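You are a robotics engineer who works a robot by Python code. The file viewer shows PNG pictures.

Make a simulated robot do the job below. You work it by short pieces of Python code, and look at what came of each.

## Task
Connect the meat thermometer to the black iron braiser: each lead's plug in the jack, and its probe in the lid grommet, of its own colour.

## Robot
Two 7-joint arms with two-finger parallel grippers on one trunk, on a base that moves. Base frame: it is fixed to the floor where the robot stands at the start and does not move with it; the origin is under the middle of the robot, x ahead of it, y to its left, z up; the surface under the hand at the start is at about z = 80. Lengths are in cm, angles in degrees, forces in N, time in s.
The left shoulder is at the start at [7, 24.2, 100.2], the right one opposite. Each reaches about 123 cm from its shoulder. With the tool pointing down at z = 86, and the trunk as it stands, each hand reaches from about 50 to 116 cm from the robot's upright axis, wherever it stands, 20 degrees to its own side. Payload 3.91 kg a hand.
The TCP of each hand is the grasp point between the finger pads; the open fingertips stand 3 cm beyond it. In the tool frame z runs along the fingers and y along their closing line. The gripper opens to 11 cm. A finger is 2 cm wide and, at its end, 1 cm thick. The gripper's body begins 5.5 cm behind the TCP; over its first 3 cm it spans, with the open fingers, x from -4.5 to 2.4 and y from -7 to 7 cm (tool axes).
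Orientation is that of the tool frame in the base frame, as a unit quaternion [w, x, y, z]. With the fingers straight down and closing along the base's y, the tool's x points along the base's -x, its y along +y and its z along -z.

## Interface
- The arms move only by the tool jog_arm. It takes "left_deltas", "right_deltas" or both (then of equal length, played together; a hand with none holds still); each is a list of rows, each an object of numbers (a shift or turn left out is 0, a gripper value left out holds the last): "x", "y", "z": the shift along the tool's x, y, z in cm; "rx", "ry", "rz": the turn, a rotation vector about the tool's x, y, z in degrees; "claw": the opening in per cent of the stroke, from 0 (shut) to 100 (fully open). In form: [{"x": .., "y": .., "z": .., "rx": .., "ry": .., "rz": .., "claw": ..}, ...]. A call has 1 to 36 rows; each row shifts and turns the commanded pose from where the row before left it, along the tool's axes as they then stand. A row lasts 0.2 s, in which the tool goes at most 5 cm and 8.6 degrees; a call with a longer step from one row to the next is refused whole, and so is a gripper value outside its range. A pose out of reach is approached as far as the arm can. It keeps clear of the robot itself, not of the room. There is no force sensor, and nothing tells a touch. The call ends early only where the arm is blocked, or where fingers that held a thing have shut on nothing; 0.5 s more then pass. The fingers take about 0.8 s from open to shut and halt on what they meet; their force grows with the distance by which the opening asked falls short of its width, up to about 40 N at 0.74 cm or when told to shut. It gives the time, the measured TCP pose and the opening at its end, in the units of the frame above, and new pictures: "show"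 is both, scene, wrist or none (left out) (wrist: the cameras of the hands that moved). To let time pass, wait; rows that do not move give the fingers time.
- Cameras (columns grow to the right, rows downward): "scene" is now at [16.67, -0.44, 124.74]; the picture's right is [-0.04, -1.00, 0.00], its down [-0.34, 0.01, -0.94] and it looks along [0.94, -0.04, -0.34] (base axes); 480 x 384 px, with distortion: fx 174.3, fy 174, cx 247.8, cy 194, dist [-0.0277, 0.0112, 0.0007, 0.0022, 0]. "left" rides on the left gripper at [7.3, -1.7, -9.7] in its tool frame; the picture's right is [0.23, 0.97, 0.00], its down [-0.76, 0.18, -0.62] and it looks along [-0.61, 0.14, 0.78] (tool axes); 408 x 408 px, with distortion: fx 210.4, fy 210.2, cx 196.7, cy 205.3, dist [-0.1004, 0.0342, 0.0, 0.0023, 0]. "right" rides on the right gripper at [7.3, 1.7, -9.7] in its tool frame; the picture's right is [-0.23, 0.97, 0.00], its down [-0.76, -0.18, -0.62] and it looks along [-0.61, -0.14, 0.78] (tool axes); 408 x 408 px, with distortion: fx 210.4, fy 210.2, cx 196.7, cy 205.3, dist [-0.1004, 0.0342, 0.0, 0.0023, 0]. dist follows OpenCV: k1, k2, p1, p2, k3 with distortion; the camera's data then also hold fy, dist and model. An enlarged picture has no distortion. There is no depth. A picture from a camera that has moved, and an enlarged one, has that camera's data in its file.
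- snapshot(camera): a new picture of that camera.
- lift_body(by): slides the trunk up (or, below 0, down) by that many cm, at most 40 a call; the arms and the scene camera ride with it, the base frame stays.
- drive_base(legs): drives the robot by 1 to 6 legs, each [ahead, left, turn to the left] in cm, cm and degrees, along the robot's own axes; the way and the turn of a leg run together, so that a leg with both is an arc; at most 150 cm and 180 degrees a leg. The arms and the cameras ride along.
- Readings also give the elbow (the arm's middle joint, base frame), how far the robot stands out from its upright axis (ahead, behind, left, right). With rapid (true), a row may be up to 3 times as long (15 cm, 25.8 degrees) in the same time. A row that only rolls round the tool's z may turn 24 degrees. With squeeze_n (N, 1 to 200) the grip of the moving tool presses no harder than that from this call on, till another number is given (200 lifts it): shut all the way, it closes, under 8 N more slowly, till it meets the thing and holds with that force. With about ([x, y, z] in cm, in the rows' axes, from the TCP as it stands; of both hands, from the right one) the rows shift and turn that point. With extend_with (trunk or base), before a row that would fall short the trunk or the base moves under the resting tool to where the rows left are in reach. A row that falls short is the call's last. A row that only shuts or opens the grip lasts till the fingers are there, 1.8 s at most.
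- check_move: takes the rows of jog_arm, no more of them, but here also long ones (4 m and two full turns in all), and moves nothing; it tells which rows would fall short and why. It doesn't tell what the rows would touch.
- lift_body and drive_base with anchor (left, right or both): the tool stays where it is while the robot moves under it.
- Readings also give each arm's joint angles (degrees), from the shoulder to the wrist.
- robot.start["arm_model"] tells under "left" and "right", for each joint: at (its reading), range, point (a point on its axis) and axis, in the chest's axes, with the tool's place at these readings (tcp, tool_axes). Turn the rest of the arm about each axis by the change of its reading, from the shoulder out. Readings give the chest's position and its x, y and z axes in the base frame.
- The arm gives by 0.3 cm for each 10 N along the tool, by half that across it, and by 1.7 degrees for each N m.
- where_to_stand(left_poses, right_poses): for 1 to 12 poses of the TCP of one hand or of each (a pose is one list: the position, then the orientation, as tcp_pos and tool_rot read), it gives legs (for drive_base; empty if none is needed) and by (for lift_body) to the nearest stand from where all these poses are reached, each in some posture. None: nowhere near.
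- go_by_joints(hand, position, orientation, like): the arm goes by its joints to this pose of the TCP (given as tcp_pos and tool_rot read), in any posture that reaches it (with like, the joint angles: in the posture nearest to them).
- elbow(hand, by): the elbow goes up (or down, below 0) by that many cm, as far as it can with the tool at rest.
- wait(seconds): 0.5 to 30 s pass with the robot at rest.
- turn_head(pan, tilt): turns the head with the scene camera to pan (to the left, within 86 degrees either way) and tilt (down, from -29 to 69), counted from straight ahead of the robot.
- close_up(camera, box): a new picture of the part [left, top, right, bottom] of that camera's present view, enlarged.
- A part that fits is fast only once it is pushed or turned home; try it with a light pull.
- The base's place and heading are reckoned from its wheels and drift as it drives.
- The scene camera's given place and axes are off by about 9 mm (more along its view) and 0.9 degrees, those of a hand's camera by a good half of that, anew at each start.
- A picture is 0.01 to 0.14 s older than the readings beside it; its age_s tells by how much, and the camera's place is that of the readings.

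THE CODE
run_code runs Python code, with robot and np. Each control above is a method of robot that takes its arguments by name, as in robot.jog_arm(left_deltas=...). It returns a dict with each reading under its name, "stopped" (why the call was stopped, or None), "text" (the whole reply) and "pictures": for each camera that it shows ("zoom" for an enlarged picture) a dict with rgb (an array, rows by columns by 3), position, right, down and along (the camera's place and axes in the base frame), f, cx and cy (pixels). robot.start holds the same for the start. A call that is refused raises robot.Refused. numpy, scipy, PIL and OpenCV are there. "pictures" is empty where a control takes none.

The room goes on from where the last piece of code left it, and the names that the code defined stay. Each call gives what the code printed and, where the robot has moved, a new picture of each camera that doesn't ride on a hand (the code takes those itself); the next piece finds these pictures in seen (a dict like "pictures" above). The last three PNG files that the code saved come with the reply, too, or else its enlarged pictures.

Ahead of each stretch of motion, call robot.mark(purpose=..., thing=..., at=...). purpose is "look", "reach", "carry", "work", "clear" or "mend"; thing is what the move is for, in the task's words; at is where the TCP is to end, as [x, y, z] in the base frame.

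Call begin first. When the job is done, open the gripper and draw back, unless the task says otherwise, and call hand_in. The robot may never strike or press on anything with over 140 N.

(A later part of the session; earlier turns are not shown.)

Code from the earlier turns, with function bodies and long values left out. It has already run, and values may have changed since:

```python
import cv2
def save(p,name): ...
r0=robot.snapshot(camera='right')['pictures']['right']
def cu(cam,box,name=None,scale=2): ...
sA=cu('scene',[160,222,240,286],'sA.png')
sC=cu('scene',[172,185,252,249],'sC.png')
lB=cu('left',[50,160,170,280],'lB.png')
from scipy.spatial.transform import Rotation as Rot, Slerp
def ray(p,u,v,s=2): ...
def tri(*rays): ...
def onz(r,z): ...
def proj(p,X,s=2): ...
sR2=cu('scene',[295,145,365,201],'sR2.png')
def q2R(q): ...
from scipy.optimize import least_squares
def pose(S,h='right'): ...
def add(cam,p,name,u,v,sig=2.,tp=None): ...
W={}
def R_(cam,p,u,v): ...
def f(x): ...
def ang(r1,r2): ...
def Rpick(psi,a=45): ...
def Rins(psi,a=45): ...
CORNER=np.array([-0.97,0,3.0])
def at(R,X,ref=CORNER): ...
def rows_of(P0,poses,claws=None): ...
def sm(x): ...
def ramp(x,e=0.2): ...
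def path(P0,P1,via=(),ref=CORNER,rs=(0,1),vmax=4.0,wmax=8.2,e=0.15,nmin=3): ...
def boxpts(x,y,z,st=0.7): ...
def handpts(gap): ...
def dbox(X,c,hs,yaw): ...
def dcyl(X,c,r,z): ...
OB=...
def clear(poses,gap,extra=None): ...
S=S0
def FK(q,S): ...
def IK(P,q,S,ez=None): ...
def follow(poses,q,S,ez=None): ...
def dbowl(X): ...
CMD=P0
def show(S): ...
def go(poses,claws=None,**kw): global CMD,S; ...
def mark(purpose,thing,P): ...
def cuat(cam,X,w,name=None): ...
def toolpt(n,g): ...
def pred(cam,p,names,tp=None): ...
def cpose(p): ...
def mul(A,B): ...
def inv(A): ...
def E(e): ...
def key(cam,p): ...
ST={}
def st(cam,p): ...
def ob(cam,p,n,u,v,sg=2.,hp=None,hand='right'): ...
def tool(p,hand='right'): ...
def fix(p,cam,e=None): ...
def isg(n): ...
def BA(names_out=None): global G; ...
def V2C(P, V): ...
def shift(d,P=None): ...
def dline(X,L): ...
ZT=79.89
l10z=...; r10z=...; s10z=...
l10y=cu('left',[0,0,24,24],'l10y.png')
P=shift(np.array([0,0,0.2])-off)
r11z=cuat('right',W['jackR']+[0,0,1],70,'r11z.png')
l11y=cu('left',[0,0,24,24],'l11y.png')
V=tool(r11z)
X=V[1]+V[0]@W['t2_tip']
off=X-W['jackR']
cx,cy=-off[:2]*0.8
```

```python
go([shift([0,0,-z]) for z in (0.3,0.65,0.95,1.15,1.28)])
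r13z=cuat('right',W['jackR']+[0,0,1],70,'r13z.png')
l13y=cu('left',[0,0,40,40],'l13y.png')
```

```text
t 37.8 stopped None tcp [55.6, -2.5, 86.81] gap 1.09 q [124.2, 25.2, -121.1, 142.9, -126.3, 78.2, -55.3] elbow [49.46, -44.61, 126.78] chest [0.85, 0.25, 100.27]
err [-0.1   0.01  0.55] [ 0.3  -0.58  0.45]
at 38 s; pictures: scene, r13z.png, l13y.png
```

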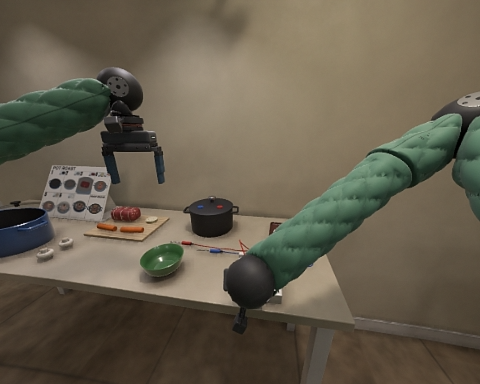

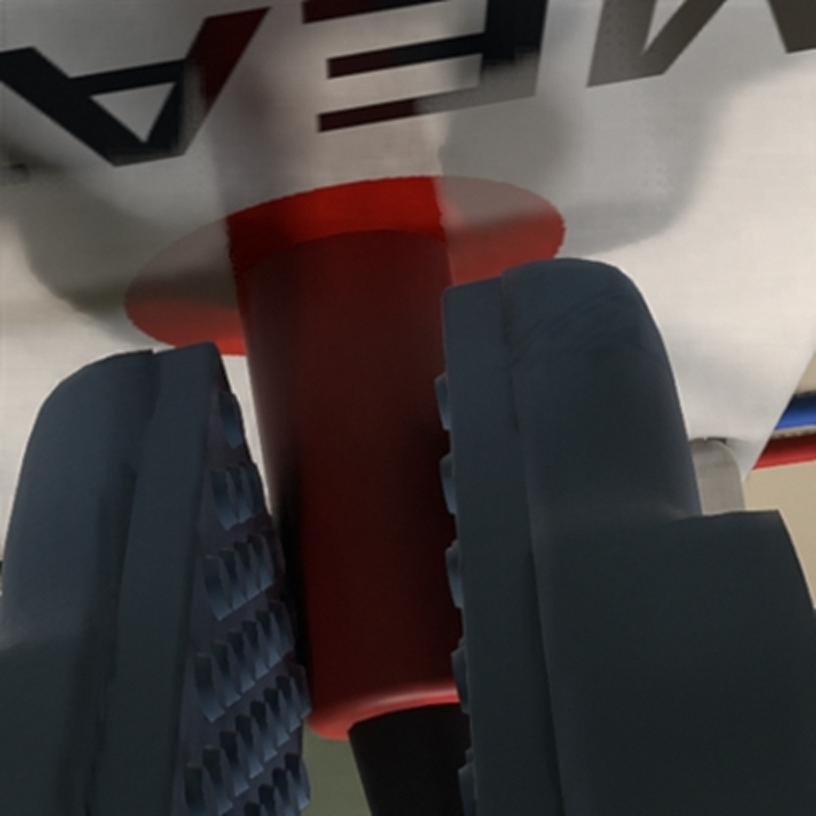

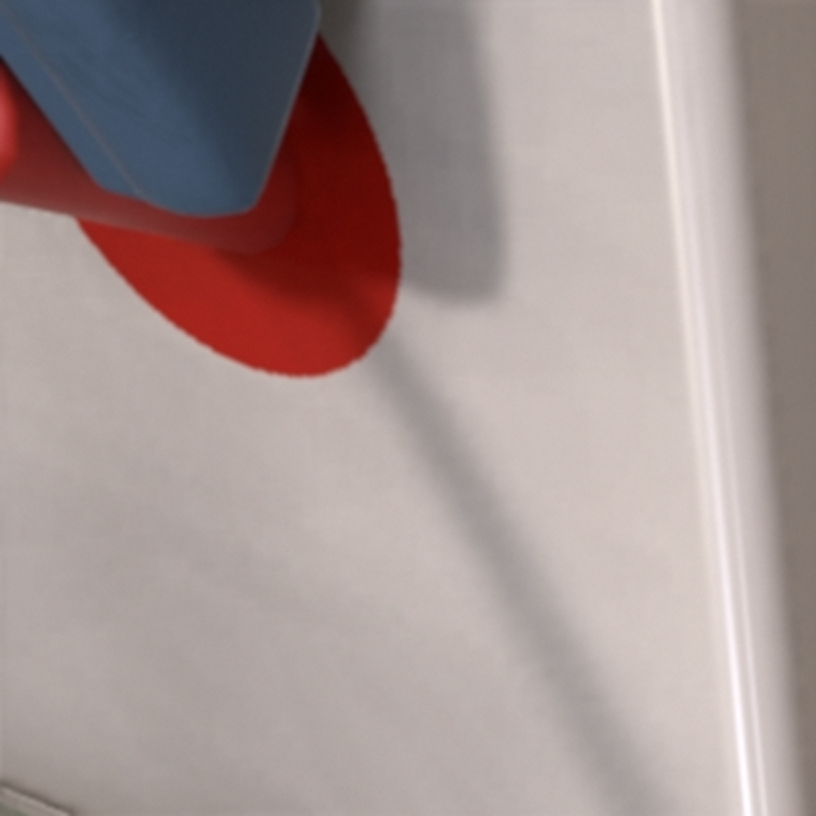

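```python
mark('work',"light pull on the red plug",shift([0,0,0.85]))
go([shift([0,0,0.22]),shift([0,0,0.4])])
go([CMD,shift([0,0,0.12]),shift([0,0,0.32]),shift([0,0,0.45])],squeeze_n=1.5)
r14z=cuat('right',W['jackR']+[0,0,1],70,'r14z.png')
r14=robot.snapshot(camera='right')['pictures']['right'];save(cv2.resize(r14['rgb'],None,fx=2,fy=2,interpolation=cv2.INTER_CUBIC),'r14.png')
l14=cu('left',[0,0,200,200],'l14.png')
```

```text
t 38.7 stopped None tcp [55.64, -2.49, 86.84] gap 1.09 q [124.9, 25.1, -121.2, 142.8, -125.2, 77.5, -55.5] elbow [49.29, -44.33, 127.16] chest [0.97, 0.24, 99.96]
err [-0.06  0.02  0.18] [ 0.18 -0.07  0.15]
t 39.8 stopped None tcp [55.55, -2.69, 87.16] gap 1.16 q [125.2, 25.4, -120.9, 142.7, -124.4, 77.3, -56.1] elbow [49.24, -44.58, 127.59] chest [0.99, 0.21, 99.98]
err [-0.15 -0.18  0.05] [ 0.12  0.19 -0.  ]
at 40 s; pictures: scene, r14z.png, r14.png, l14.png
```

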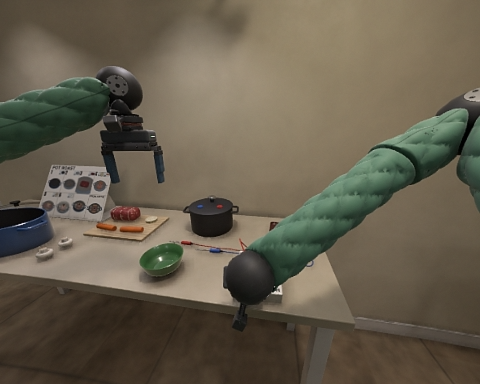

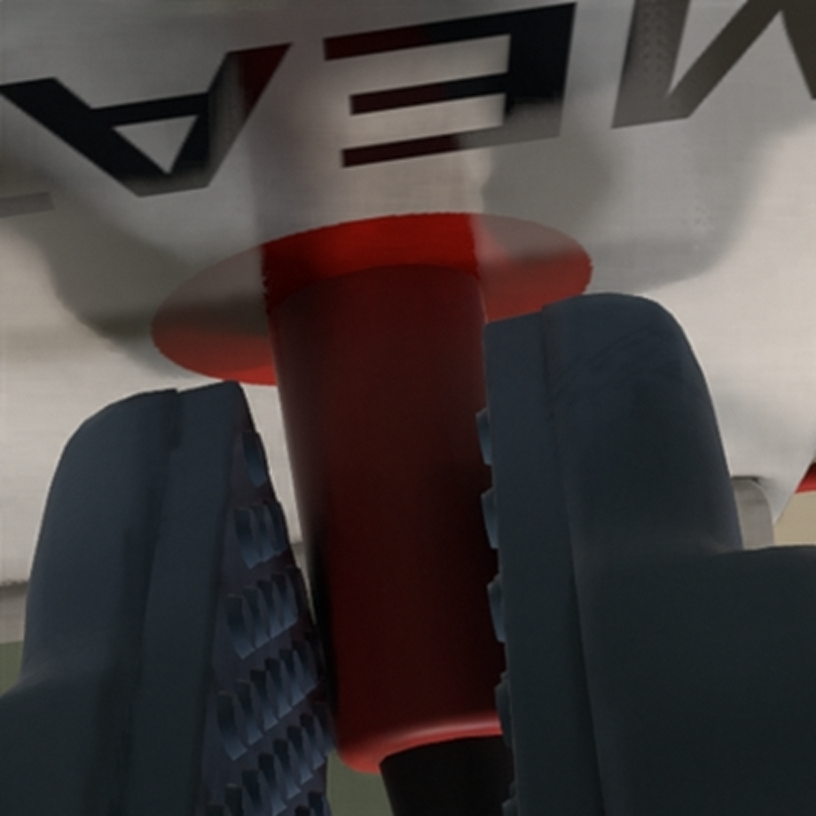

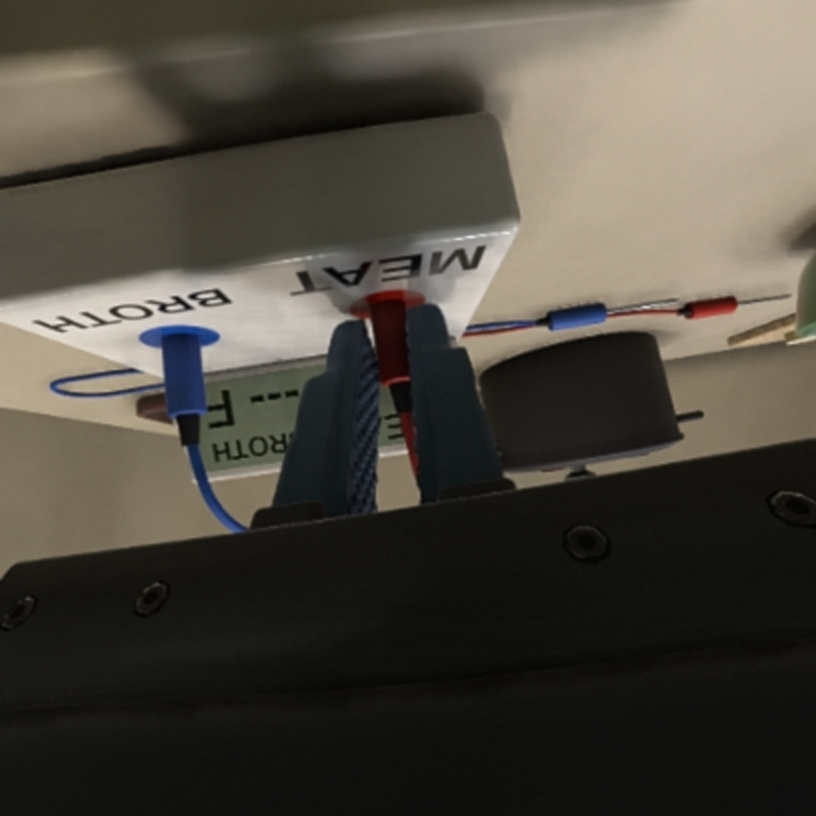

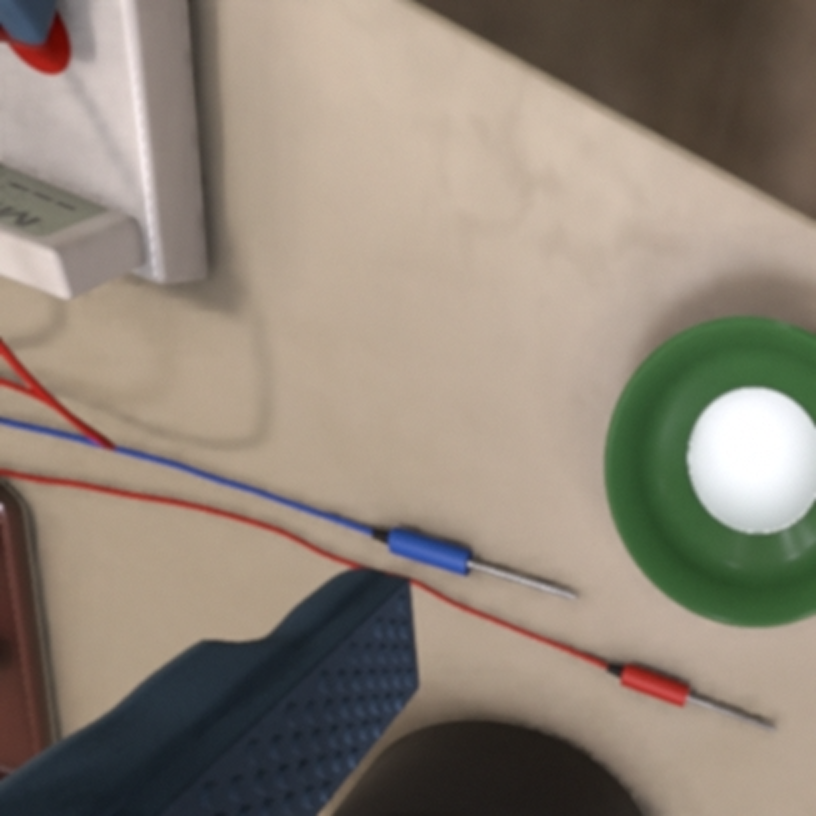

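```python
base=[R_('scene',sA,*a) for a in [(590,181),(420,146),(760,152),(500,174),(835,108)]]+[R_('left',lB,*a) for a in [(440,113),(560,130),(330,137),(660,200)]]
s=least_squares(lambda x:[np.linalg.norm(onz(r,ZT)[:2]-x[:2])-x[2] for r in base],[96,13,10]);print('base',s.x,s.fun)
lid=[R_('scene',sC,*a) for a in [(199,275),(729,243),(440,360),(280,336),(620,333)]]+[R_('left',lB,*a) for a in [(320,284),(90,430),(699,520),(520,330),(180,307)]]
s=least_squares(lambda x:[np.linalg.norm(onz(r,x[3])[:2]-x[:2])-x[2] for r in lid],[96,13,10,91]);print('lid',s.x,s.fun);LID=s.x
print('knob',tri(R_('scene',sC,477,137),(np.r_[LID[:2],0],np.array([0,0,1.]))))
print('red apex',tri(R_('scene',s10z,588,222),R_('left',l14,112,445)))
# body width from the first scene close-up
Ti=inv(tool(r0))
def ontoolx(cam,p,u,v,x,Ti):
    o,d=R_(cam,p,u,v);o=Ti[0]@o+Ti[1];d=Ti[0]@d;return o+d*(x-o[0])/d[0]
print([ontoolx('scene',sR2,u,v,x,Ti) for u,v,x in [(330,330,2.3),(764,330,2.3),(773,252,2.3),(788,160,1.9),(335,200,2.2)]])
```

```text
base [96.88 13.   10.37] [-0.16  0.1   0.07 -0.07  0.02  0.    0.29 -0.1  -0.16]
lid [96.5  12.88 10.52 91.36] [ 0.1  -0.09 -0.03 -0.39  0.25  0.01 -0.11  0.12  0.06  0.08]
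knob (array([96.54, 12.65, 96.03]), [0.23, 0.23])
red apex (array([71.07, -0.87, 89.95]), [1.23, 1.23])
[array([ 2.3 ,  5.44, -5.52]), array([ 2.3 , -5.65, -5.5 ]), array([ 2.3 , -5.47, -7.45]), array([ 1.9 , -5.64, -9.64]), array([ 2.2 ,  5.74, -8.7 ])]
at 40 s; pictures: none, as the robot has not moved
```

```python
OB['pot']=lambda X:np.minimum(dcyl(X,np.array([96.55,12.9]),10.5,92.2),dcyl(X,np.array([96.55,12.8]),2.0,96.2))
OB['redlead']=lambda X:dline(X,[[58,-2.4,83.5],[58,-2.4,89],[60,-2,92],[65,-1,92.3],[71,-0.9,90],[73,-5,85],[73,-12,81]])
d=W['redprobe_tip']-W['redprobe_cable'];d[2]=0;d/=np.linalg.norm(d);print(np.degrees(np.arctan2(d[1],d[0])),W['redprobe_front'],W['redprobe_tip'],W['redprobe_cable'])
g=W['redprobe_front']-2.3*d;g[2]=80.03
for psi in (80,74,70,66):
    for a in (45,50,55):
        c=clear([at(Rpick(psi,a),g+[0,0,h]) for h in (0,2,4)],2.8);print(psi,a,c['pot'],c['bowl'],c['redlead'])
```

```text
79.93080026110468 [81.6  23.94 80.76] [82.65 29.7  80.77] [80.74 18.96 80.6 ]
80 45 (0.35, 'body', 2) (4.1, 'body', 0) (6.62, 'wrist', 0)
80 50 (0.34, 'body', 0) (4.23, 'body', 0) (4.56, 'wrist', 0)
80 55 (0.35, 'body', 2) (4.4, 'body', 0) (2.66, 'wrist', 0)
74 45 (0.88, 'body', 2) (3.44, 'body', 0) (6.68, 'wrist', 0)
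74 50 (0.88, 'body', 2) (3.52, 'body', 0) (4.49, 'wrist', 0)
74 55 (0.91, 'body', 2) (3.65, 'body', 0) (2.21, 'wrist', 0)
70 45 (1.15, 'body', 1) (2.97, 'body', 0) (6.85, 'wrist', 0)
70 50 (1.21, 'body', 2) (3.05, 'body', 0) (4.54, 'wrist', 0)
70 55 (1.31, 'body', 2) (3.12, 'body', 0) (2.34, 'wrist', 0)
66 45 (1.44, 'body', 0) (2.5, 'body', 0) (6.95, 'wrist', 0)
66 50 (1.57, 'body', 0) (2.53, 'body', 0) (4.72, 'wrist', 0)
66 55 (1.74, 'body', 2) (2.59, 'body', 0) (2.44, 'wrist', 0)
at 40 s; pictures: none, as the robot has not moved
```

```python
A3=48
Pg=at(Rpick(70,A3),g);h70=np.array([np.cos(np.radians(70)),np.sin(np.radians(70)),0])
gp=g-0.8*h70+[0,0,2.3]
Ppre=at(Rpick(70,A3),gp)
V=tool(r14z);c0=V[1]+V[0]@CORNER
Pd=shift([0,0,-0.3],V)
Pc=at(V[0],c0+[-1.7,1.5,3.0])
pcv=path(Pd,Pc,via=[c0+[-0.9,0.3,1.0]],vmax=1.8,e=0.3)
pv=path(Pc,Ppre,via=[c0+[-1.5,7,7.5],[66,13,94],[78,18.5,91],gp-1.0*h70+[0,0,3]],rs=(0.12,0.88))
print(len(pv),clear(pcv,3.5));cl=clear(pv,3.3);print(cl)
pc=[V2C(P,V) for P in pcv];pa=[V2C(P,V) for P in pv];PgC=V2C(Pg,V);PdC=V2C(Pd,V)
txt=robot.check_move(right_deltas=rows_of(CMD,[PdC]+pc+pa+[PgC]))['text'];print(txt)
if 'every row' in txt and cl['pot'][0]>0.9 and cl['lefthand'][0]>3 and cl['bowl'][0]>2 and cl['redlead'][0]>0:
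    mark('clear',"red lead's plug",pc[-1])
    go([PdC,PdC]+pc,[None,32]+[None]*len(pc))
    if not S['stopped']:
        mark('reach',"red lead's probe",PgC)
        go(pa,[None]*12+[26]+[None]*(len(pa)-13),squeeze_n=200)
    r15z=cuat('right',[81.6,24,80.7],190,'r15z.png')
    s15z=cuat('scene',[72,8,85],130,'s15z.png')
    l15z=cuat('left',[81,23,81],80,'l15z.png')
```

```text
24 {'table': (4.63, 'finger', 0), 'bowl': (19.67, 'finger', 3), 'therm': (1.27, 'finger', 0), 'disp': (4.27, 'finger', 0), 'pot': (29.8, 'finger', 0), 'tray': (20.25, 'finger', 0), 'lefthand': (18.37, 'wrist', 3), 'bluelead': (3.61, 'finger', 0), 'redlead': (1.16, 'finger', 2)}
{'table': (2.42, 'finger', 23), 'bowl': (4.28, 'finger', 23), 'therm': (4.41, 'finger', 0), 'disp': (6.04, 'finger', 0), 'pot': (1.28, 'body', 23), 'tray': (17.12, 'wrist', 23), 'lefthand': (1.27, 'wrist', 10), 'bluelead': (5.14, 'finger', 0), 'redlead': (1.13, 'finger', 0)}
every row is in reach
at 40 s; pictures: scene
```

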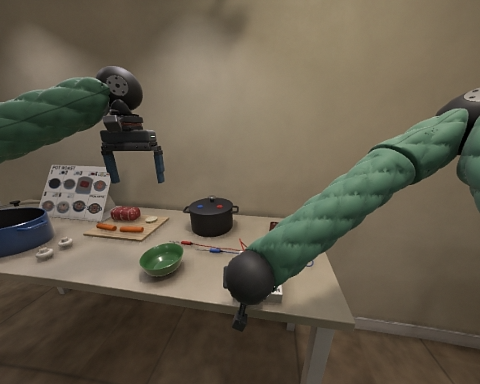

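```python
cands=[]
for v1,v2,v3 in [([-1,4.5,6],[67,8,92],[77.5,15.5,90]),([-1,4,6],[68,6,93],[77,14,90]),([-1,5,5],[67,7,90.5],[77,15,89])]:
    for rs in ((0.12,0.88),(0.05,0.8),(0.25,0.92)):
        pv=path(Pc,Ppre,via=[c0+v1,v2,v3,gp-1.5*h70+[0,0,2.5]],rs=rs)
        cl=clear(pv,3.3);c2=clear(pv[3:],3.3);cands.append(pv)
        print(len(cands)-1,len(pv),{k:cl[k] for k in ('lefthand','pot','disp','bowl')},c2['redlead'])
```

```text
0 23 {'lefthand': (2.81, 'cam', 13), 'pot': (1.28, 'body', 22), 'disp': (4.48, 'finger', 3), 'bowl': (4.28, 'finger', 22)} (3.59, 'finger', 0)
1 23 {'lefthand': (3.08, 'cam', 12), 'pot': (1.28, 'body', 22), 'disp': (4.53, 'finger', 4), 'bowl': (4.28, 'finger', 22)} (3.03, 'finger', 0)
2 24 {'lefthand': (3.47, 'wrist', 9), 'pot': (1.28, 'body', 23), 'disp': (4.35, 'finger', 3), 'bowl': (4.28, 'finger', 23)} (3.67, 'finger', 0)
3 23 {'lefthand': (3.19, 'cam', 13), 'pot': (1.28, 'body', 22), 'disp': (4.04, 'finger', 4), 'bowl': (4.28, 'finger', 22)} (2.52, 'finger', 0)
4 23 {'lefthand': (4.17, 'cam', 12), 'pot': (1.28, 'body', 22), 'disp': (4.23, 'finger', 4), 'bowl': (4.28, 'finger', 22)} (2.14, 'finger', 0)
5 24 {'lefthand': (3.69, 'cam', 14), 'pot': (1.28, 'body', 23), 'disp': (3.81, 'finger', 3), 'bowl': (4.28, 'finger', 23)} (2.59, 'finger', 0)
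6 23 {'lefthand': (3.97, 'cam', 13), 'pot': (1.28, 'body', 22), 'disp': (3.68, 'finger', 3), 'bowl': (4.28, 'finger', 22)} (3.36, 'finger', 0)
7 23 {'lefthand': (4.38, 'cam', 13), 'pot': (1.28, 'body', 22), 'disp': (3.72, 'finger', 4), 'bowl': (4.28, 'finger', 22)} (2.9, 'finger', 0)
8 24 {'lefthand': (4.34, 'wrist', 9), 'pot': (1.28, 'body', 23), 'disp': (3.57, 'finger', 3), 'bowl': (4.24, 'finger', 18)} (3.52, 'finger', 0)
at 40 s; pictures: none, as the robot has not moved
```

```python
pa=[V2C(P,V) for P in cands[7]]
txt=robot.check_move(right_deltas=rows_of(CMD,[PdC]+pc+pa+[PgC]))['text'];print(txt)
if 'every row' in txt:
    mark('clear',"red lead's plug",pc[-1])
    go([PdC,PdC]+pc,[None,32]+[None]*len(pc))
    if not S['stopped'] and S['right_finger_gap']>3:
        mark('reach',"red lead's probe",PgC)
        go(pa,[None]*12+[26]+[None]*(len(pa)-13),squeeze_n=200)
    r15z=cuat('right',[81.6,24,80.7],190,'r15z.png')
    s15z=cuat('scene',[70,6,85],140,'s15z.png')
    l15z=cuat('left',[81,23,81],80,'l15z.png')
```

```text
every row is in reach
t 41.8 stopped None tcp [53.89, -1.14, 90.43] gap 3.57 q [127.5, 24.1, -117.1, 143.4, -119.5, 78.8, -55.9] elbow [48.25, -43.42, 129.67] chest [0.95, 0.23, 99.98]
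err [-0.09 -0.14  0.33] [ 0.07 -0.22  0.1 ]
t 46.7 stopped None tcp [80.4, 19.19, 85.18] gap 2.86 q [94.4, 22.3, -97.1, 98.1, -94.2, 36.0, 9.0] elbow [58.74, -41.43, 103.49] chest [0.96, 0.17, 100.16]
err [ 0.   -0.18  0.04] [0.12 0.05 0.32]
at 47 s; pictures: scene, r15z.png, s15z.png, l15z.png
```

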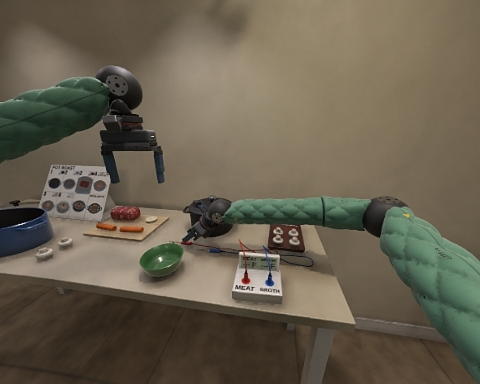

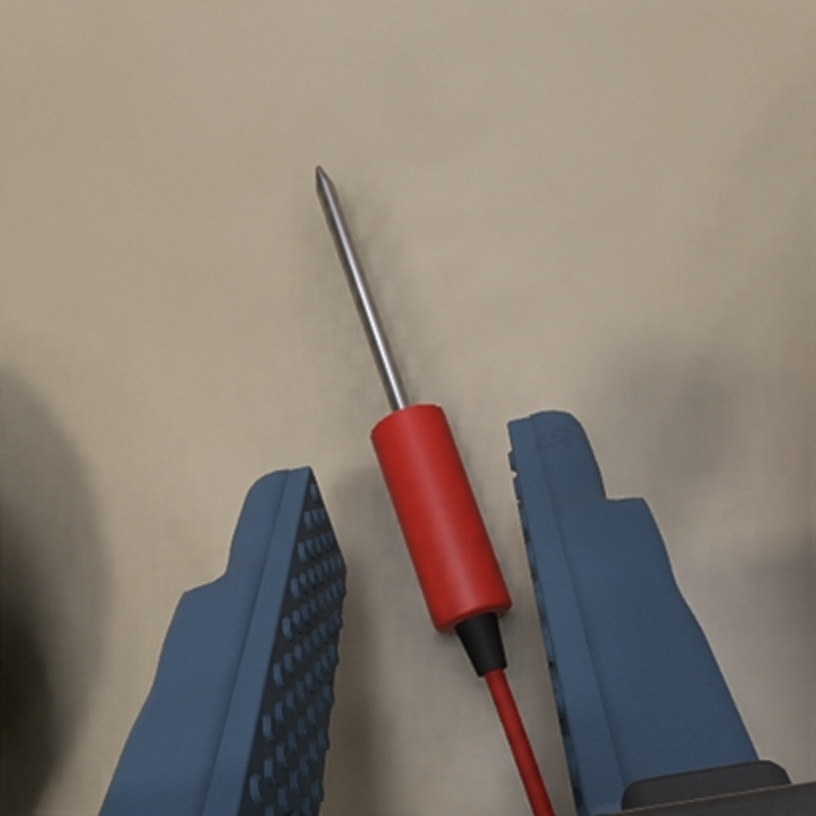

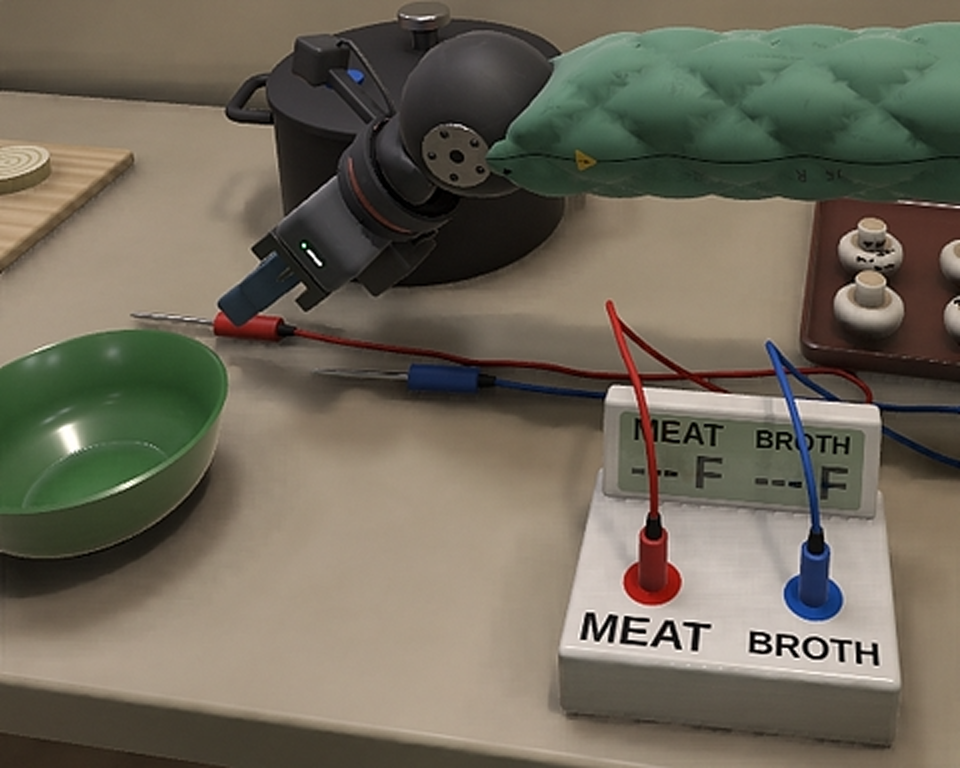

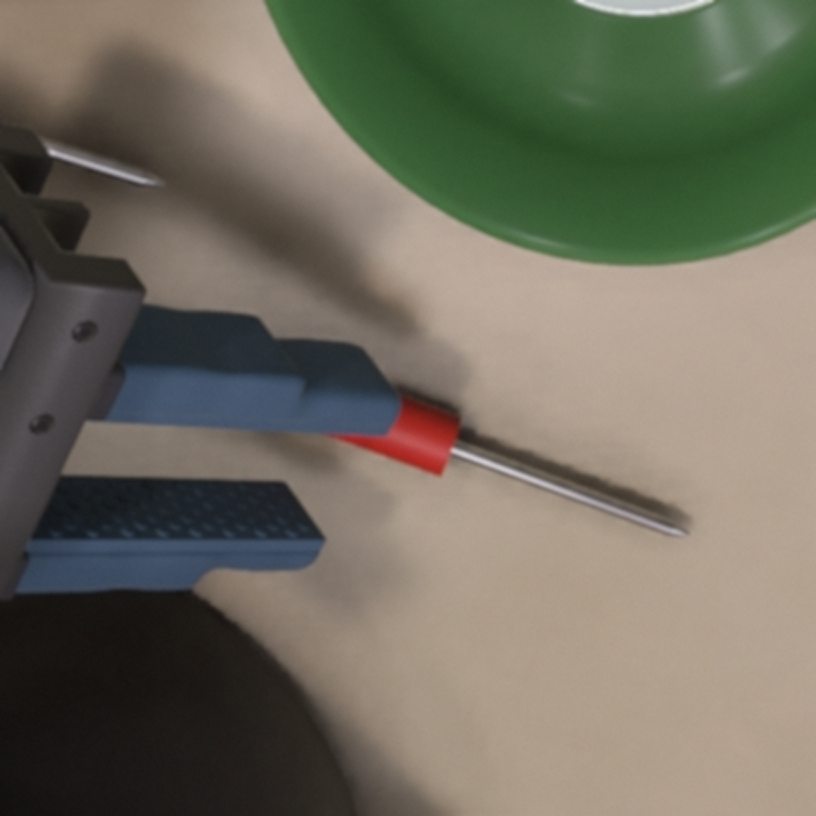

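```python
for n,u,v in [('redprobe_tip',319,166),('redprobe_cable',493,674)]: ob('right',r15z,n,u,v,2)
for n,u,v in [('f++@2.86',508,423),('f+-@2.86',310,466)]: ob('right',r15z,n,u,v,2,r15z)
for n,u,v in [('redprobe_tip',689,533),('redprobe_front',452,450),('blueprobe_tip',164,183)]: ob('left',l15z,n,u,v,2)
for n,u,v in [('f++@2.86',325,539),('f-+@2.86',286,482),('s--',85,330),('s-',41,423)]: ob('left',l15z,n,u,v,2,r15z)
BA(['redprobe_tip','redprobe_front','redprobe_cable','gromR','gromB'])
V=tool(r15z);print('corner',V[1]+V[0]@CORNER,ST[st('right',r15z)][1])
d=W['redprobe_tip']-W['redprobe_cable'];d[2]=0;d/=np.linalg.norm(d)
g2=W['redprobe_front']-2.3*d;g2[2]=80.04;print(g,g2)
assert np.linalg.norm(g2-g)<0.3
Pg=V2C(at(Rpick(71,A3),g2),V)
pa=path(CMD,Pg,vmax=0.9,e=0.3)
mark('reach',"red lead's probe",Pg)
go(pa+[Pg],[None]*len(pa)+[0])
r16z=cuat('right',[82,24,80.7],190,'r16z.png')
s16z=cuat('scene',[81,22,82],60,'s16z.png')
l16z=cuat('left',[81,23,81],80,'l16z.png')
```

```text
scene [ 0.59 -0.67  1.19  0.53  0.47 -0.29]
left [ 0.76  0.41  0.99  0.23 -0.17  0.62]
right [-0.14  0.17  1.44  0.34  0.39  0.23]
G [ 0.95  5.59  2.98  2.34 -6.43  2.52  4.59  0.01]
gromB [92.9  17.56 92.58] [0.16 0.07 0.11]
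gromR [92.7   8.55 92.58] [0.16 0.07 0.11]
redprobe_cable [80.68 18.95 80.64] [0.06 0.05 0.08]
redprobe_front [81.64 23.96 80.74] [0.08 0.05 0.1 ]
redprobe_tip [82.73 29.77 80.68] [0.07 0.06 0.09]
rms 0.48 [('left', 'm5', [2.1, 0.1]), ('left', 'm6', [2.0, 0.3]), ('scene', 'f++', [-2.0, 0.0])]
corner [80.88 20.92 82.38] [-0.06  0.15 -0.13  0.06 -0.02 -0.03]
[81.2  21.68 80.03] [81.21 21.7  80.04]
t 48.4 stopped None tcp [80.7, 20.04, 83.0] gap 1.33 q [92.9, 21.4, -97.5, 96.8, -94.5, 35.4, 7.7] elbow [58.58, -40.56, 102.48] chest [0.96, 0.18, 100.16]
err [-0.07 -0.1   0.2 ] [0.22 0.07 0.13]
at 48 s; pictures: scene, r16z.png, s16z.png, l16z.png
```

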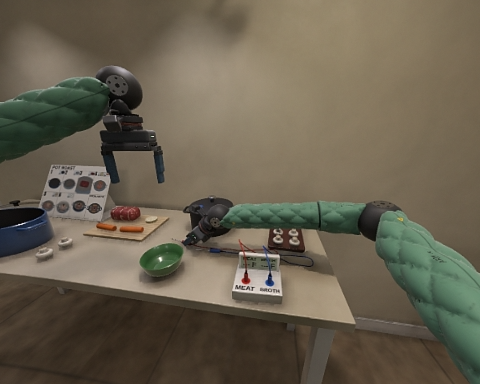

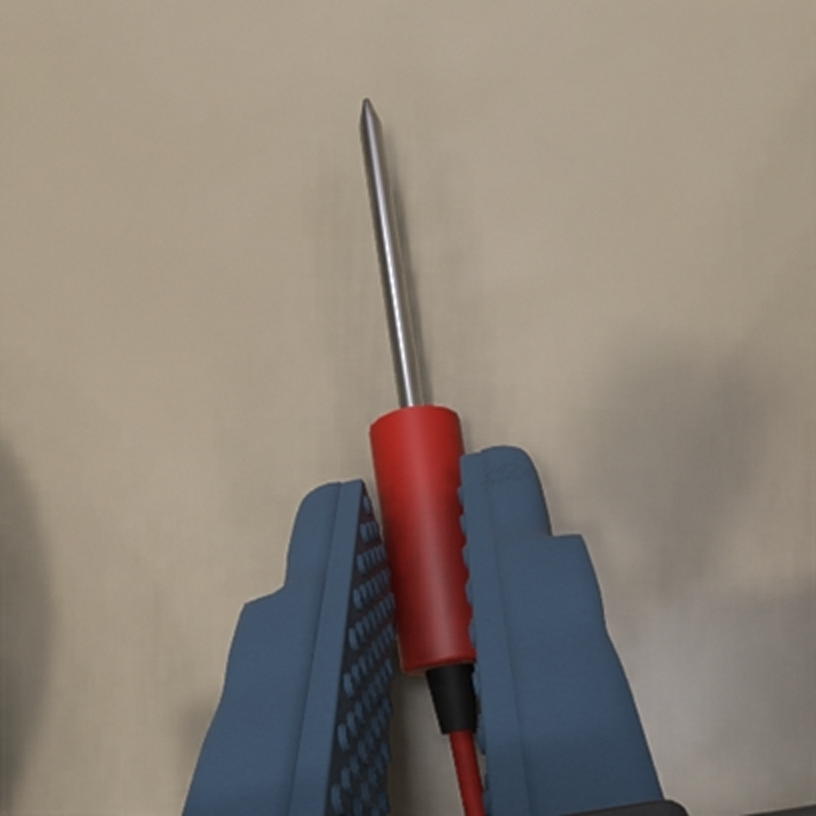

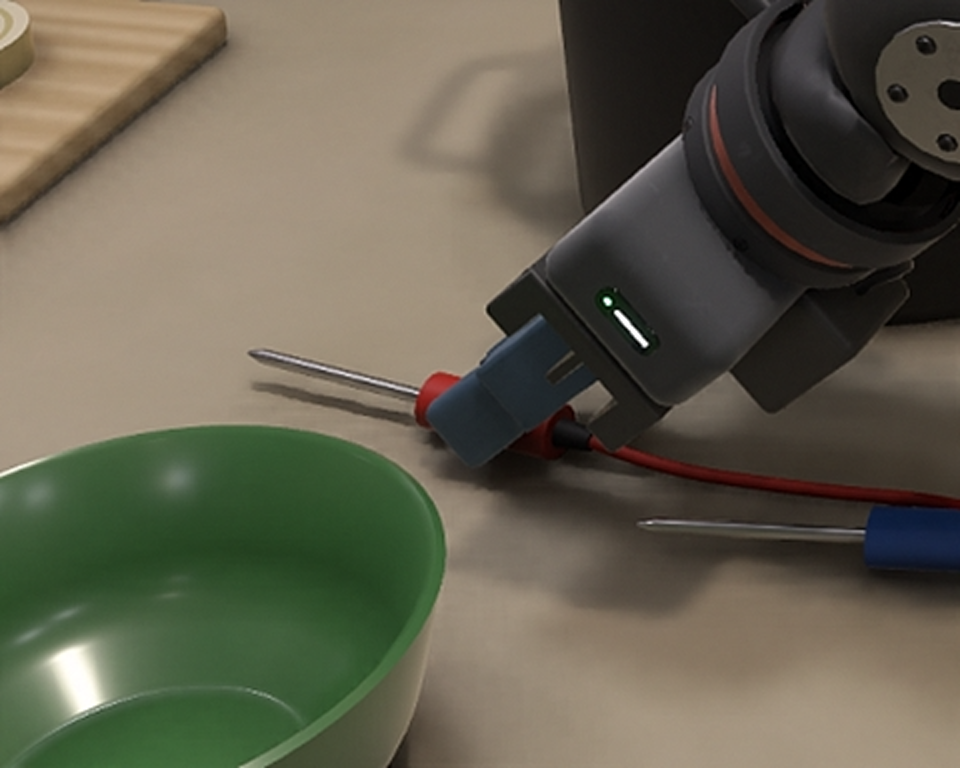

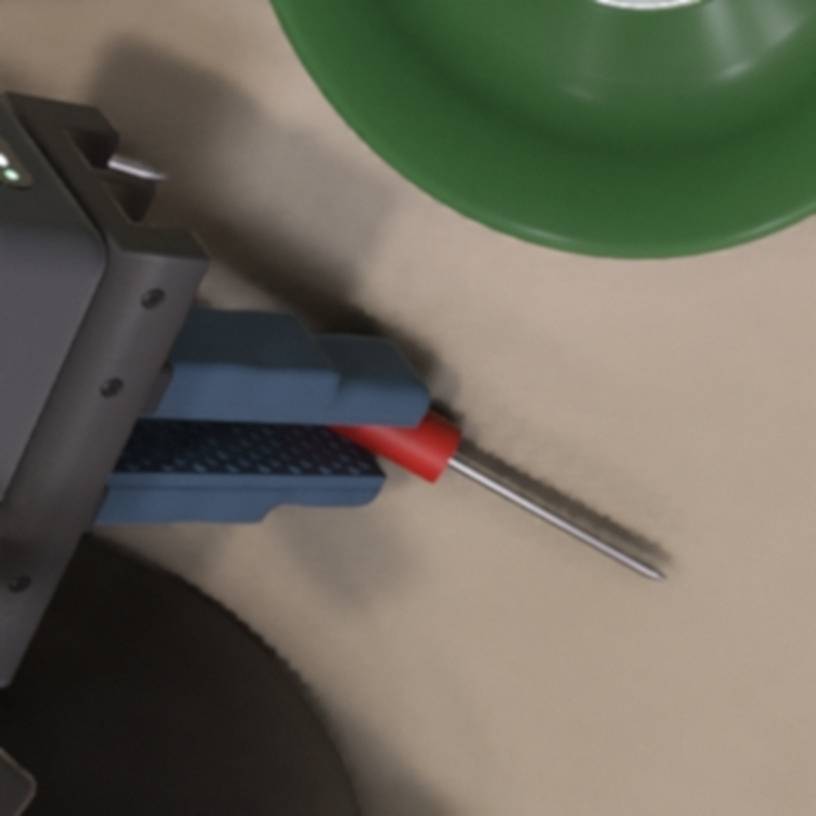

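```python
ob('right',r16z,'t3_tip',366,99,1.5,r16z);ob('left',l16z,'t3_tip',666,578,2,r16z);ob('scene',s16z,'t3_tip',248,353,2,r16z)
ob('right',r16z,'t3_cable',461,733,2.5,r16z);ob('scene',s16z,'t3_cable',591,440,3,r16z)
for n,u,v in [('f++@1.33',460,456),('f+-@1.33',361,479)]: ob('right',r16z,n,u,v,2.5,r16z)
for n,u,v in [('f++@1.33',386,476),('s--',153,298),('s-',111,386),('s+',19,583)]: ob('left',l16z,n,u,v,2.5,r16z)
ob('left',l16z,'blueprobe_tip',166,177,2.5);ob('scene',s16z,'blueprobe_tip',637,524,2)
BA(['t3_tip','t3_cable','gromR'])
ax=W['t3_tip']-W['t3_cable'];a3=np.degrees(np.arctan2(ax[2],ax[0]));print(np.linalg.norm(ax),a3,ax)
V=tool(r16z);tip=W['t3_tip'];held=np.linspace(tip,W['t3_cable'],8)
def upright(R,ax):
    a=R@ax/np.linalg.norm(ax);c=np.cross(a,[0,0,-1.]);return Rot.from_rotvec(c/np.linalg.norm(c)*np.arcsin(np.linalg.norm(c))).as_matrix()@R
Ph=at(upright(Rins(5,a3),ax),W['gromR']+[0,0,1.0],tip)
c0=V[1]+V[0]@CORNER;c1=Ph[1]+Ph[0]@CORNER
cands=[]
for via in ([c0+[-1.2,0,9],[82,16,101],c1+[-1,0.5,3.5],c1+[0,0,2]],[c0+[-1.2,-1,9],[80,13,99],c1+[-3,0,3.5],c1+[0,0,2]]):
  for rs in ((0.2,0.88),(0.3,0.9)):
    pv=path(V,Ph,via=via,rs=rs);cands.append(pv)
    print(len(pv),clear(pv,1.33,held),clear(pv[4:-3],1.33,held)['pot'])
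    pa=[V2C(P,V) for P in pv]
    print(robot.check_move(right_deltas=rows_of(CMD,pa+[shift([0,0,-7.5],pa[-1])]))['text'])
print(clear([shift([0,0,-7],Ph)],3.5))
Q=follow(pa,np.array(S['right_joint angles']),S);print(Q[-1],Q.max(0),Q.min(0))
```

```text
scene [ 0.6  -0.69  1.17  0.52  0.46 -0.29]
left [ 0.76  0.41  0.99  0.22 -0.15  0.62]
right [-0.14  0.17  1.44  0.34  0.39  0.24]
G [ 0.95  5.6   2.98  2.34 -6.43  2.52  4.59  0.01]
gromR [92.71  8.56 92.58] [0.15 0.07 0.11]
t3_cable [-2.44 -0.04  0.74] [0.08 0.04 0.09]
t3_tip [5.18 0.2  8.72] [0.03 0.03 0.09]
rms 0.47 [('left', 'm5', [2.1, 0.1]), ('left', 'm6', [2.0, 0.3]), ('scene', 'f++', [-1.9, 0.0])]
11.03920576716905 46.32267539085866 [7.62 0.23 7.98]
25 {'table': (0.8, 'finger', 0), 'bowl': (3.4, 'body', 0), 'therm': (12.29, 'wrist', 0), 'disp': (9.09, 'wrist', 0), 'pot': (1.19, 'body', 0), 'tray': (16.43, 'wrist', 0), 'lefthand': (6.03, 'cam', 18), 'bluelead': (13.69, 'wrist', 0), 'redlead': (5.9, 'wrist', 0)} (3.71, 'held', 17)
every row is in reach
26 {'table': (0.79, 'finger', 0), 'bowl': (3.39, 'body', 0), 'therm': (12.28, 'wrist', 0), 'disp': (9.08, 'wrist', 0), 'pot': (1.18, 'body', 0), 'tray': (16.42, 'wrist', 0), 'lefthand': (6.58, 'cam', 20), 'bluelead': (13.68, 'wrist', 0), 'redlead': (5.89, 'wrist', 0)} (3.55, 'held', 18)
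every row is in reach
25 {'table': (0.8, 'finger', 0), 'bowl': (3.43, 'body', 0), 'therm': (12.26, 'wrist', 0), 'disp': (9.05, 'wrist', 0), 'pot': (1.17, 'body', 0), 'tray': (16.39, 'wrist', 0), 'lefthand': (5.25, 'cam', 18), 'bluelead': (13.64, 'wrist', 0), 'redlead': (5.87, 'wrist', 0)} (3.62, 'held', 17)
every row is in reach
26 {'table': (0.78, 'finger', 0), 'bowl': (3.42, 'body', 0), 'therm': (12.25, 'wrist', 0), 'disp': (9.04, 'wrist', 0), 'pot': (1.17, 'body', 0), 'tray': (16.38, 'wrist', 0), 'lefthand': (6.01, 'cam', 19), 'bluelead': (13.64, 'wrist', 0), 'redlead': (5.85, 'wrist', 0)} (3.49, 'held', 18)
every row is in reach
{'table': (13.65, 'finger', 0), 'bowl': (14.27, 'cam', 0), 'therm': (18.43, 'cam', 0), 'disp': (15.46, 'cam', 0), 'pot': (1.34, 'finger', 0), 'tray': (21.53, 'body', 0), 'lefthand': (7.72, 'wrist', 0), 'bluelead': (20.56, 'cam', 0), 'redlead': (11.4, 'cam', 0)}
[ 115.02   17.61 -105.55   89.73 -108.39   67.22 -106.48] [115.95  27.59 -88.47  98.07 -76.31  73.82   6.13] [  92.31   17.61 -105.55   84.67 -108.39   35.51 -106.76]
at 48 s; pictures: scene
```

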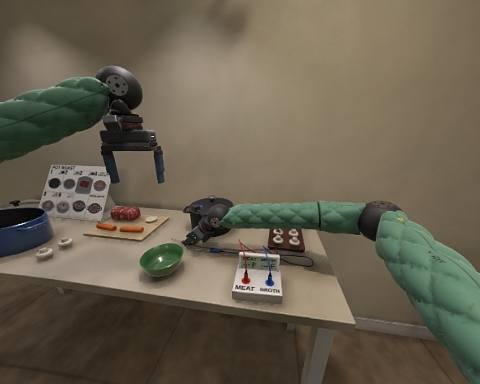

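```python
pa=[V2C(P,V) for P in cands[1]]
mark('carry',"red lead's probe to the red grommet",pa[-1])
go(pa)
r17z=cuat('right',W['gromR']+[0,0,2.5],140,'r17z.png')
s17z=cuat('scene',W['gromR']+[0,0,2],40,'s17z.png')
l17z=cuat('left',W['gromR']+[0,0,2],60,'l17z.png')
```

```text
t 54.0 stopped None tcp [90.41, 8.38, 103.68] gap 1.33 q [115.8, 18.3, -104.9, 91.2, -108.5, 68.1, -105.9] elbow [54.7, -37.78, 122.23] chest [0.96, 0.19, 100.17]
err [-0.09 -0.04  0.3 ] [0.14 0.13 0.16]
at 54 s; pictures: scene, r17z.png, s17z.png, l17z.png
```

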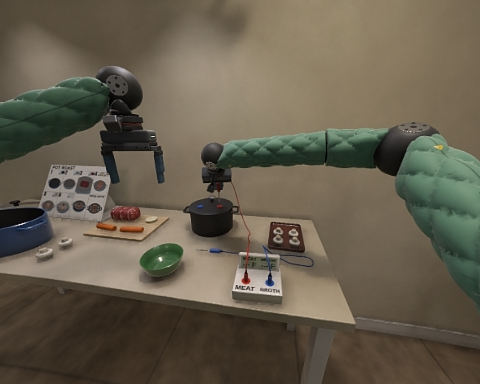

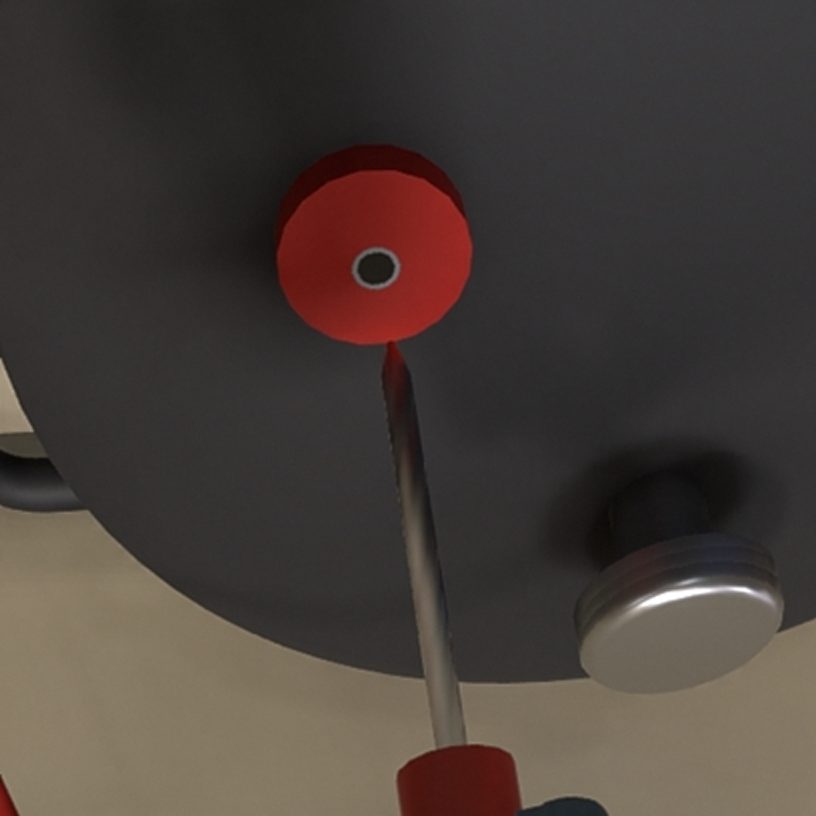

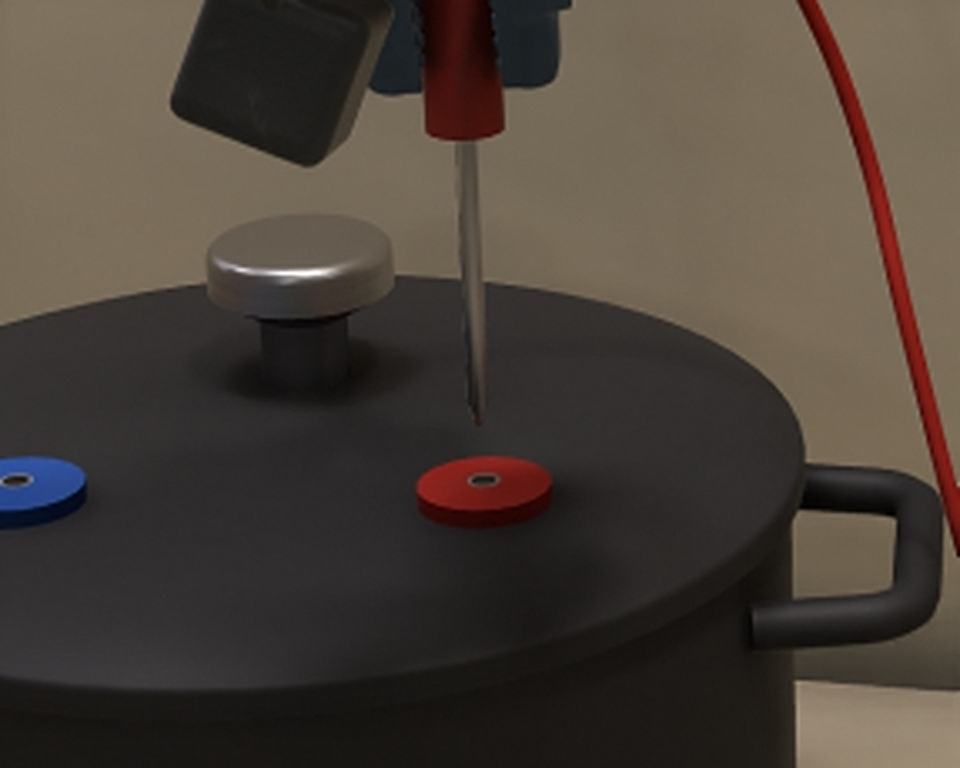

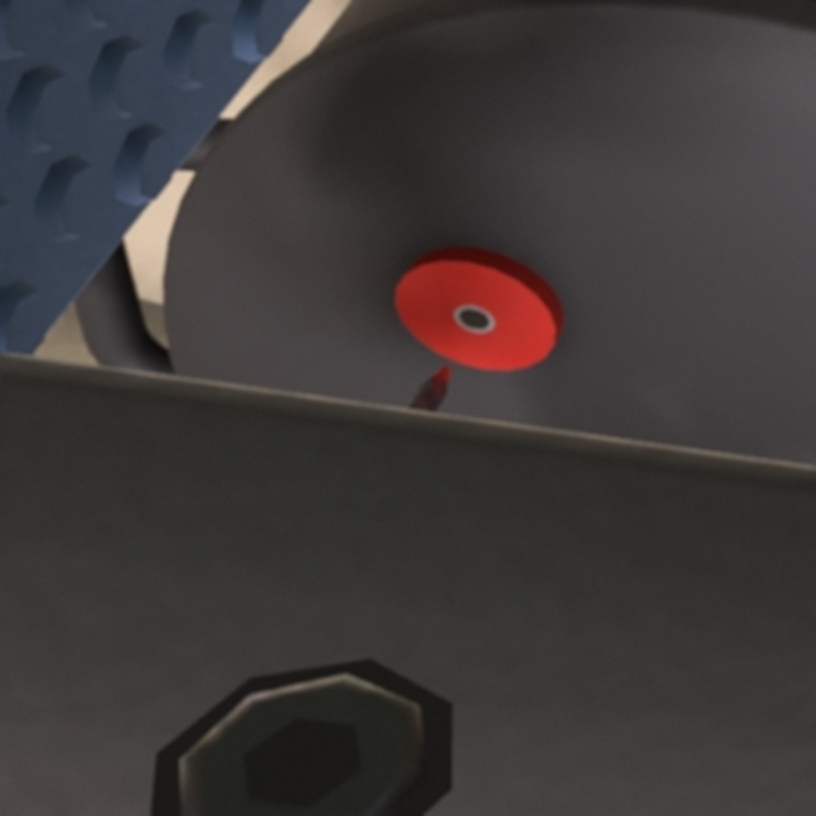

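```python
V=tool(r17z);print('pred tip',proj(fix(r17z,'right'),V[1]+V[0]@W['t3_tip']))
ob('right',r17z,'gromR',376,268.5,1.);ob('scene',s17z,'gromR',484,480,1.5);ob('left',l17z,'gromR',474,319,1.5);ob('scene',s17z,'gromB',16,480,1.5)
ob('right',r17z,'t3b_tip',391,341,1.5,r17z);ob('scene',s17z,'t3b_tip',478,426,2,r17z);ob('left',l17z,'t3b_tip',447,367,2,r17z)
BA(['t3_tip','t3b_tip','t3_cable','gromR','gromB'])
V=tool(r17z);X=V[1]+V[0]@W['t3b_tip'];off=X-W['gromR'];print('off',off,'axis',V[0]@(W['t3b_tip']-W['t3_cable']), ST[st('right',r17z)][1])
s17w=cuat('scene',[80,0,95],130,'s17w.png')
```

```text
pred tip [392.9  343.96]
scene [ 0.59 -0.69  1.14  0.53  0.49 -0.28]
left [ 0.76  0.42  0.98  0.22 -0.17  0.63]
right [-0.14  0.17  1.43  0.34  0.39  0.25]
G [ 0.95  5.6   2.98  2.34 -6.44  2.52  4.59  0.01]
gromB [92.95 17.55 92.57] [0.14 0.06 0.1 ]
gromR [92.76  8.53 92.57] [0.12 0.06 0.1 ]
t3_cable [-2.44 -0.04  0.73] [0.08 0.04 0.09]
t3_tip [5.19 0.2  8.71] [0.03 0.03 0.09]
t3b_tip [5.22 0.19 8.64] [0.03 0.03 0.2 ]
rms 0.46 [('left', 'm5', [2.1, 0.1]), ('left', 'm6', [2.0, 0.3]), ('scene', 'f++', [-1.9, 0.0])]
off [-0.05  0.06  1.16] axis [ -0.1   -0.04 -11.01] [ 0.03  0.15  0.01 -0.05  0.01  0.03]
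at 54 s; pictures: s17w.png
```

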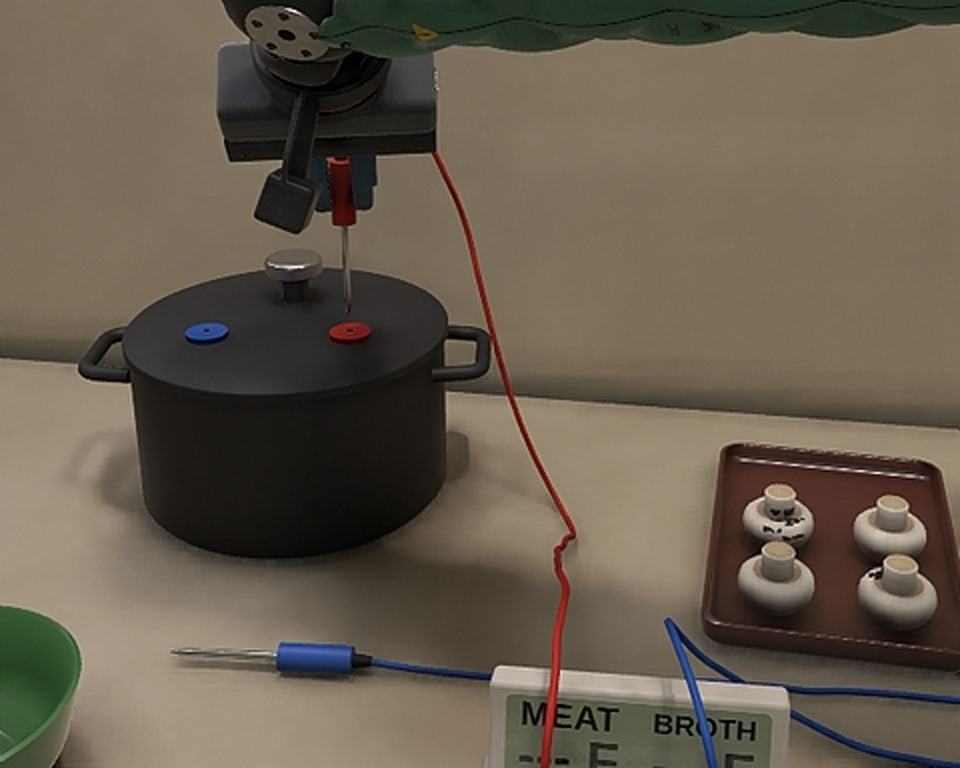

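```python
cx,cy=-off[:2]
mark('work',"push the red probe into the red grommet",shift([cx,cy,-7.4]))
go([shift([cx,cy,-z]) for z in (0.3,0.75,1.2,1.6,2.0,2.3)])
r18z=cuat('right',W['gromR']+[0,0,2.0],110,'r18z.png')
s18z=cuat('scene',W['gromR']+[0,0,2],40,'s18z.png')
```

```text
t 55.6 stopped None tcp [90.39, 8.34, 101.23] gap 1.33 q [114.5, 18.5, -105.5, 92.1, -110.1, 67.3, -104.5] elbow [54.99, -37.87, 120.98] chest [0.94, 0.21, 100.17]
err [-0.16 -0.02  0.15] [0.5  0.19 0.18]
at 56 s; pictures: scene, r18z.png, s18z.png
```

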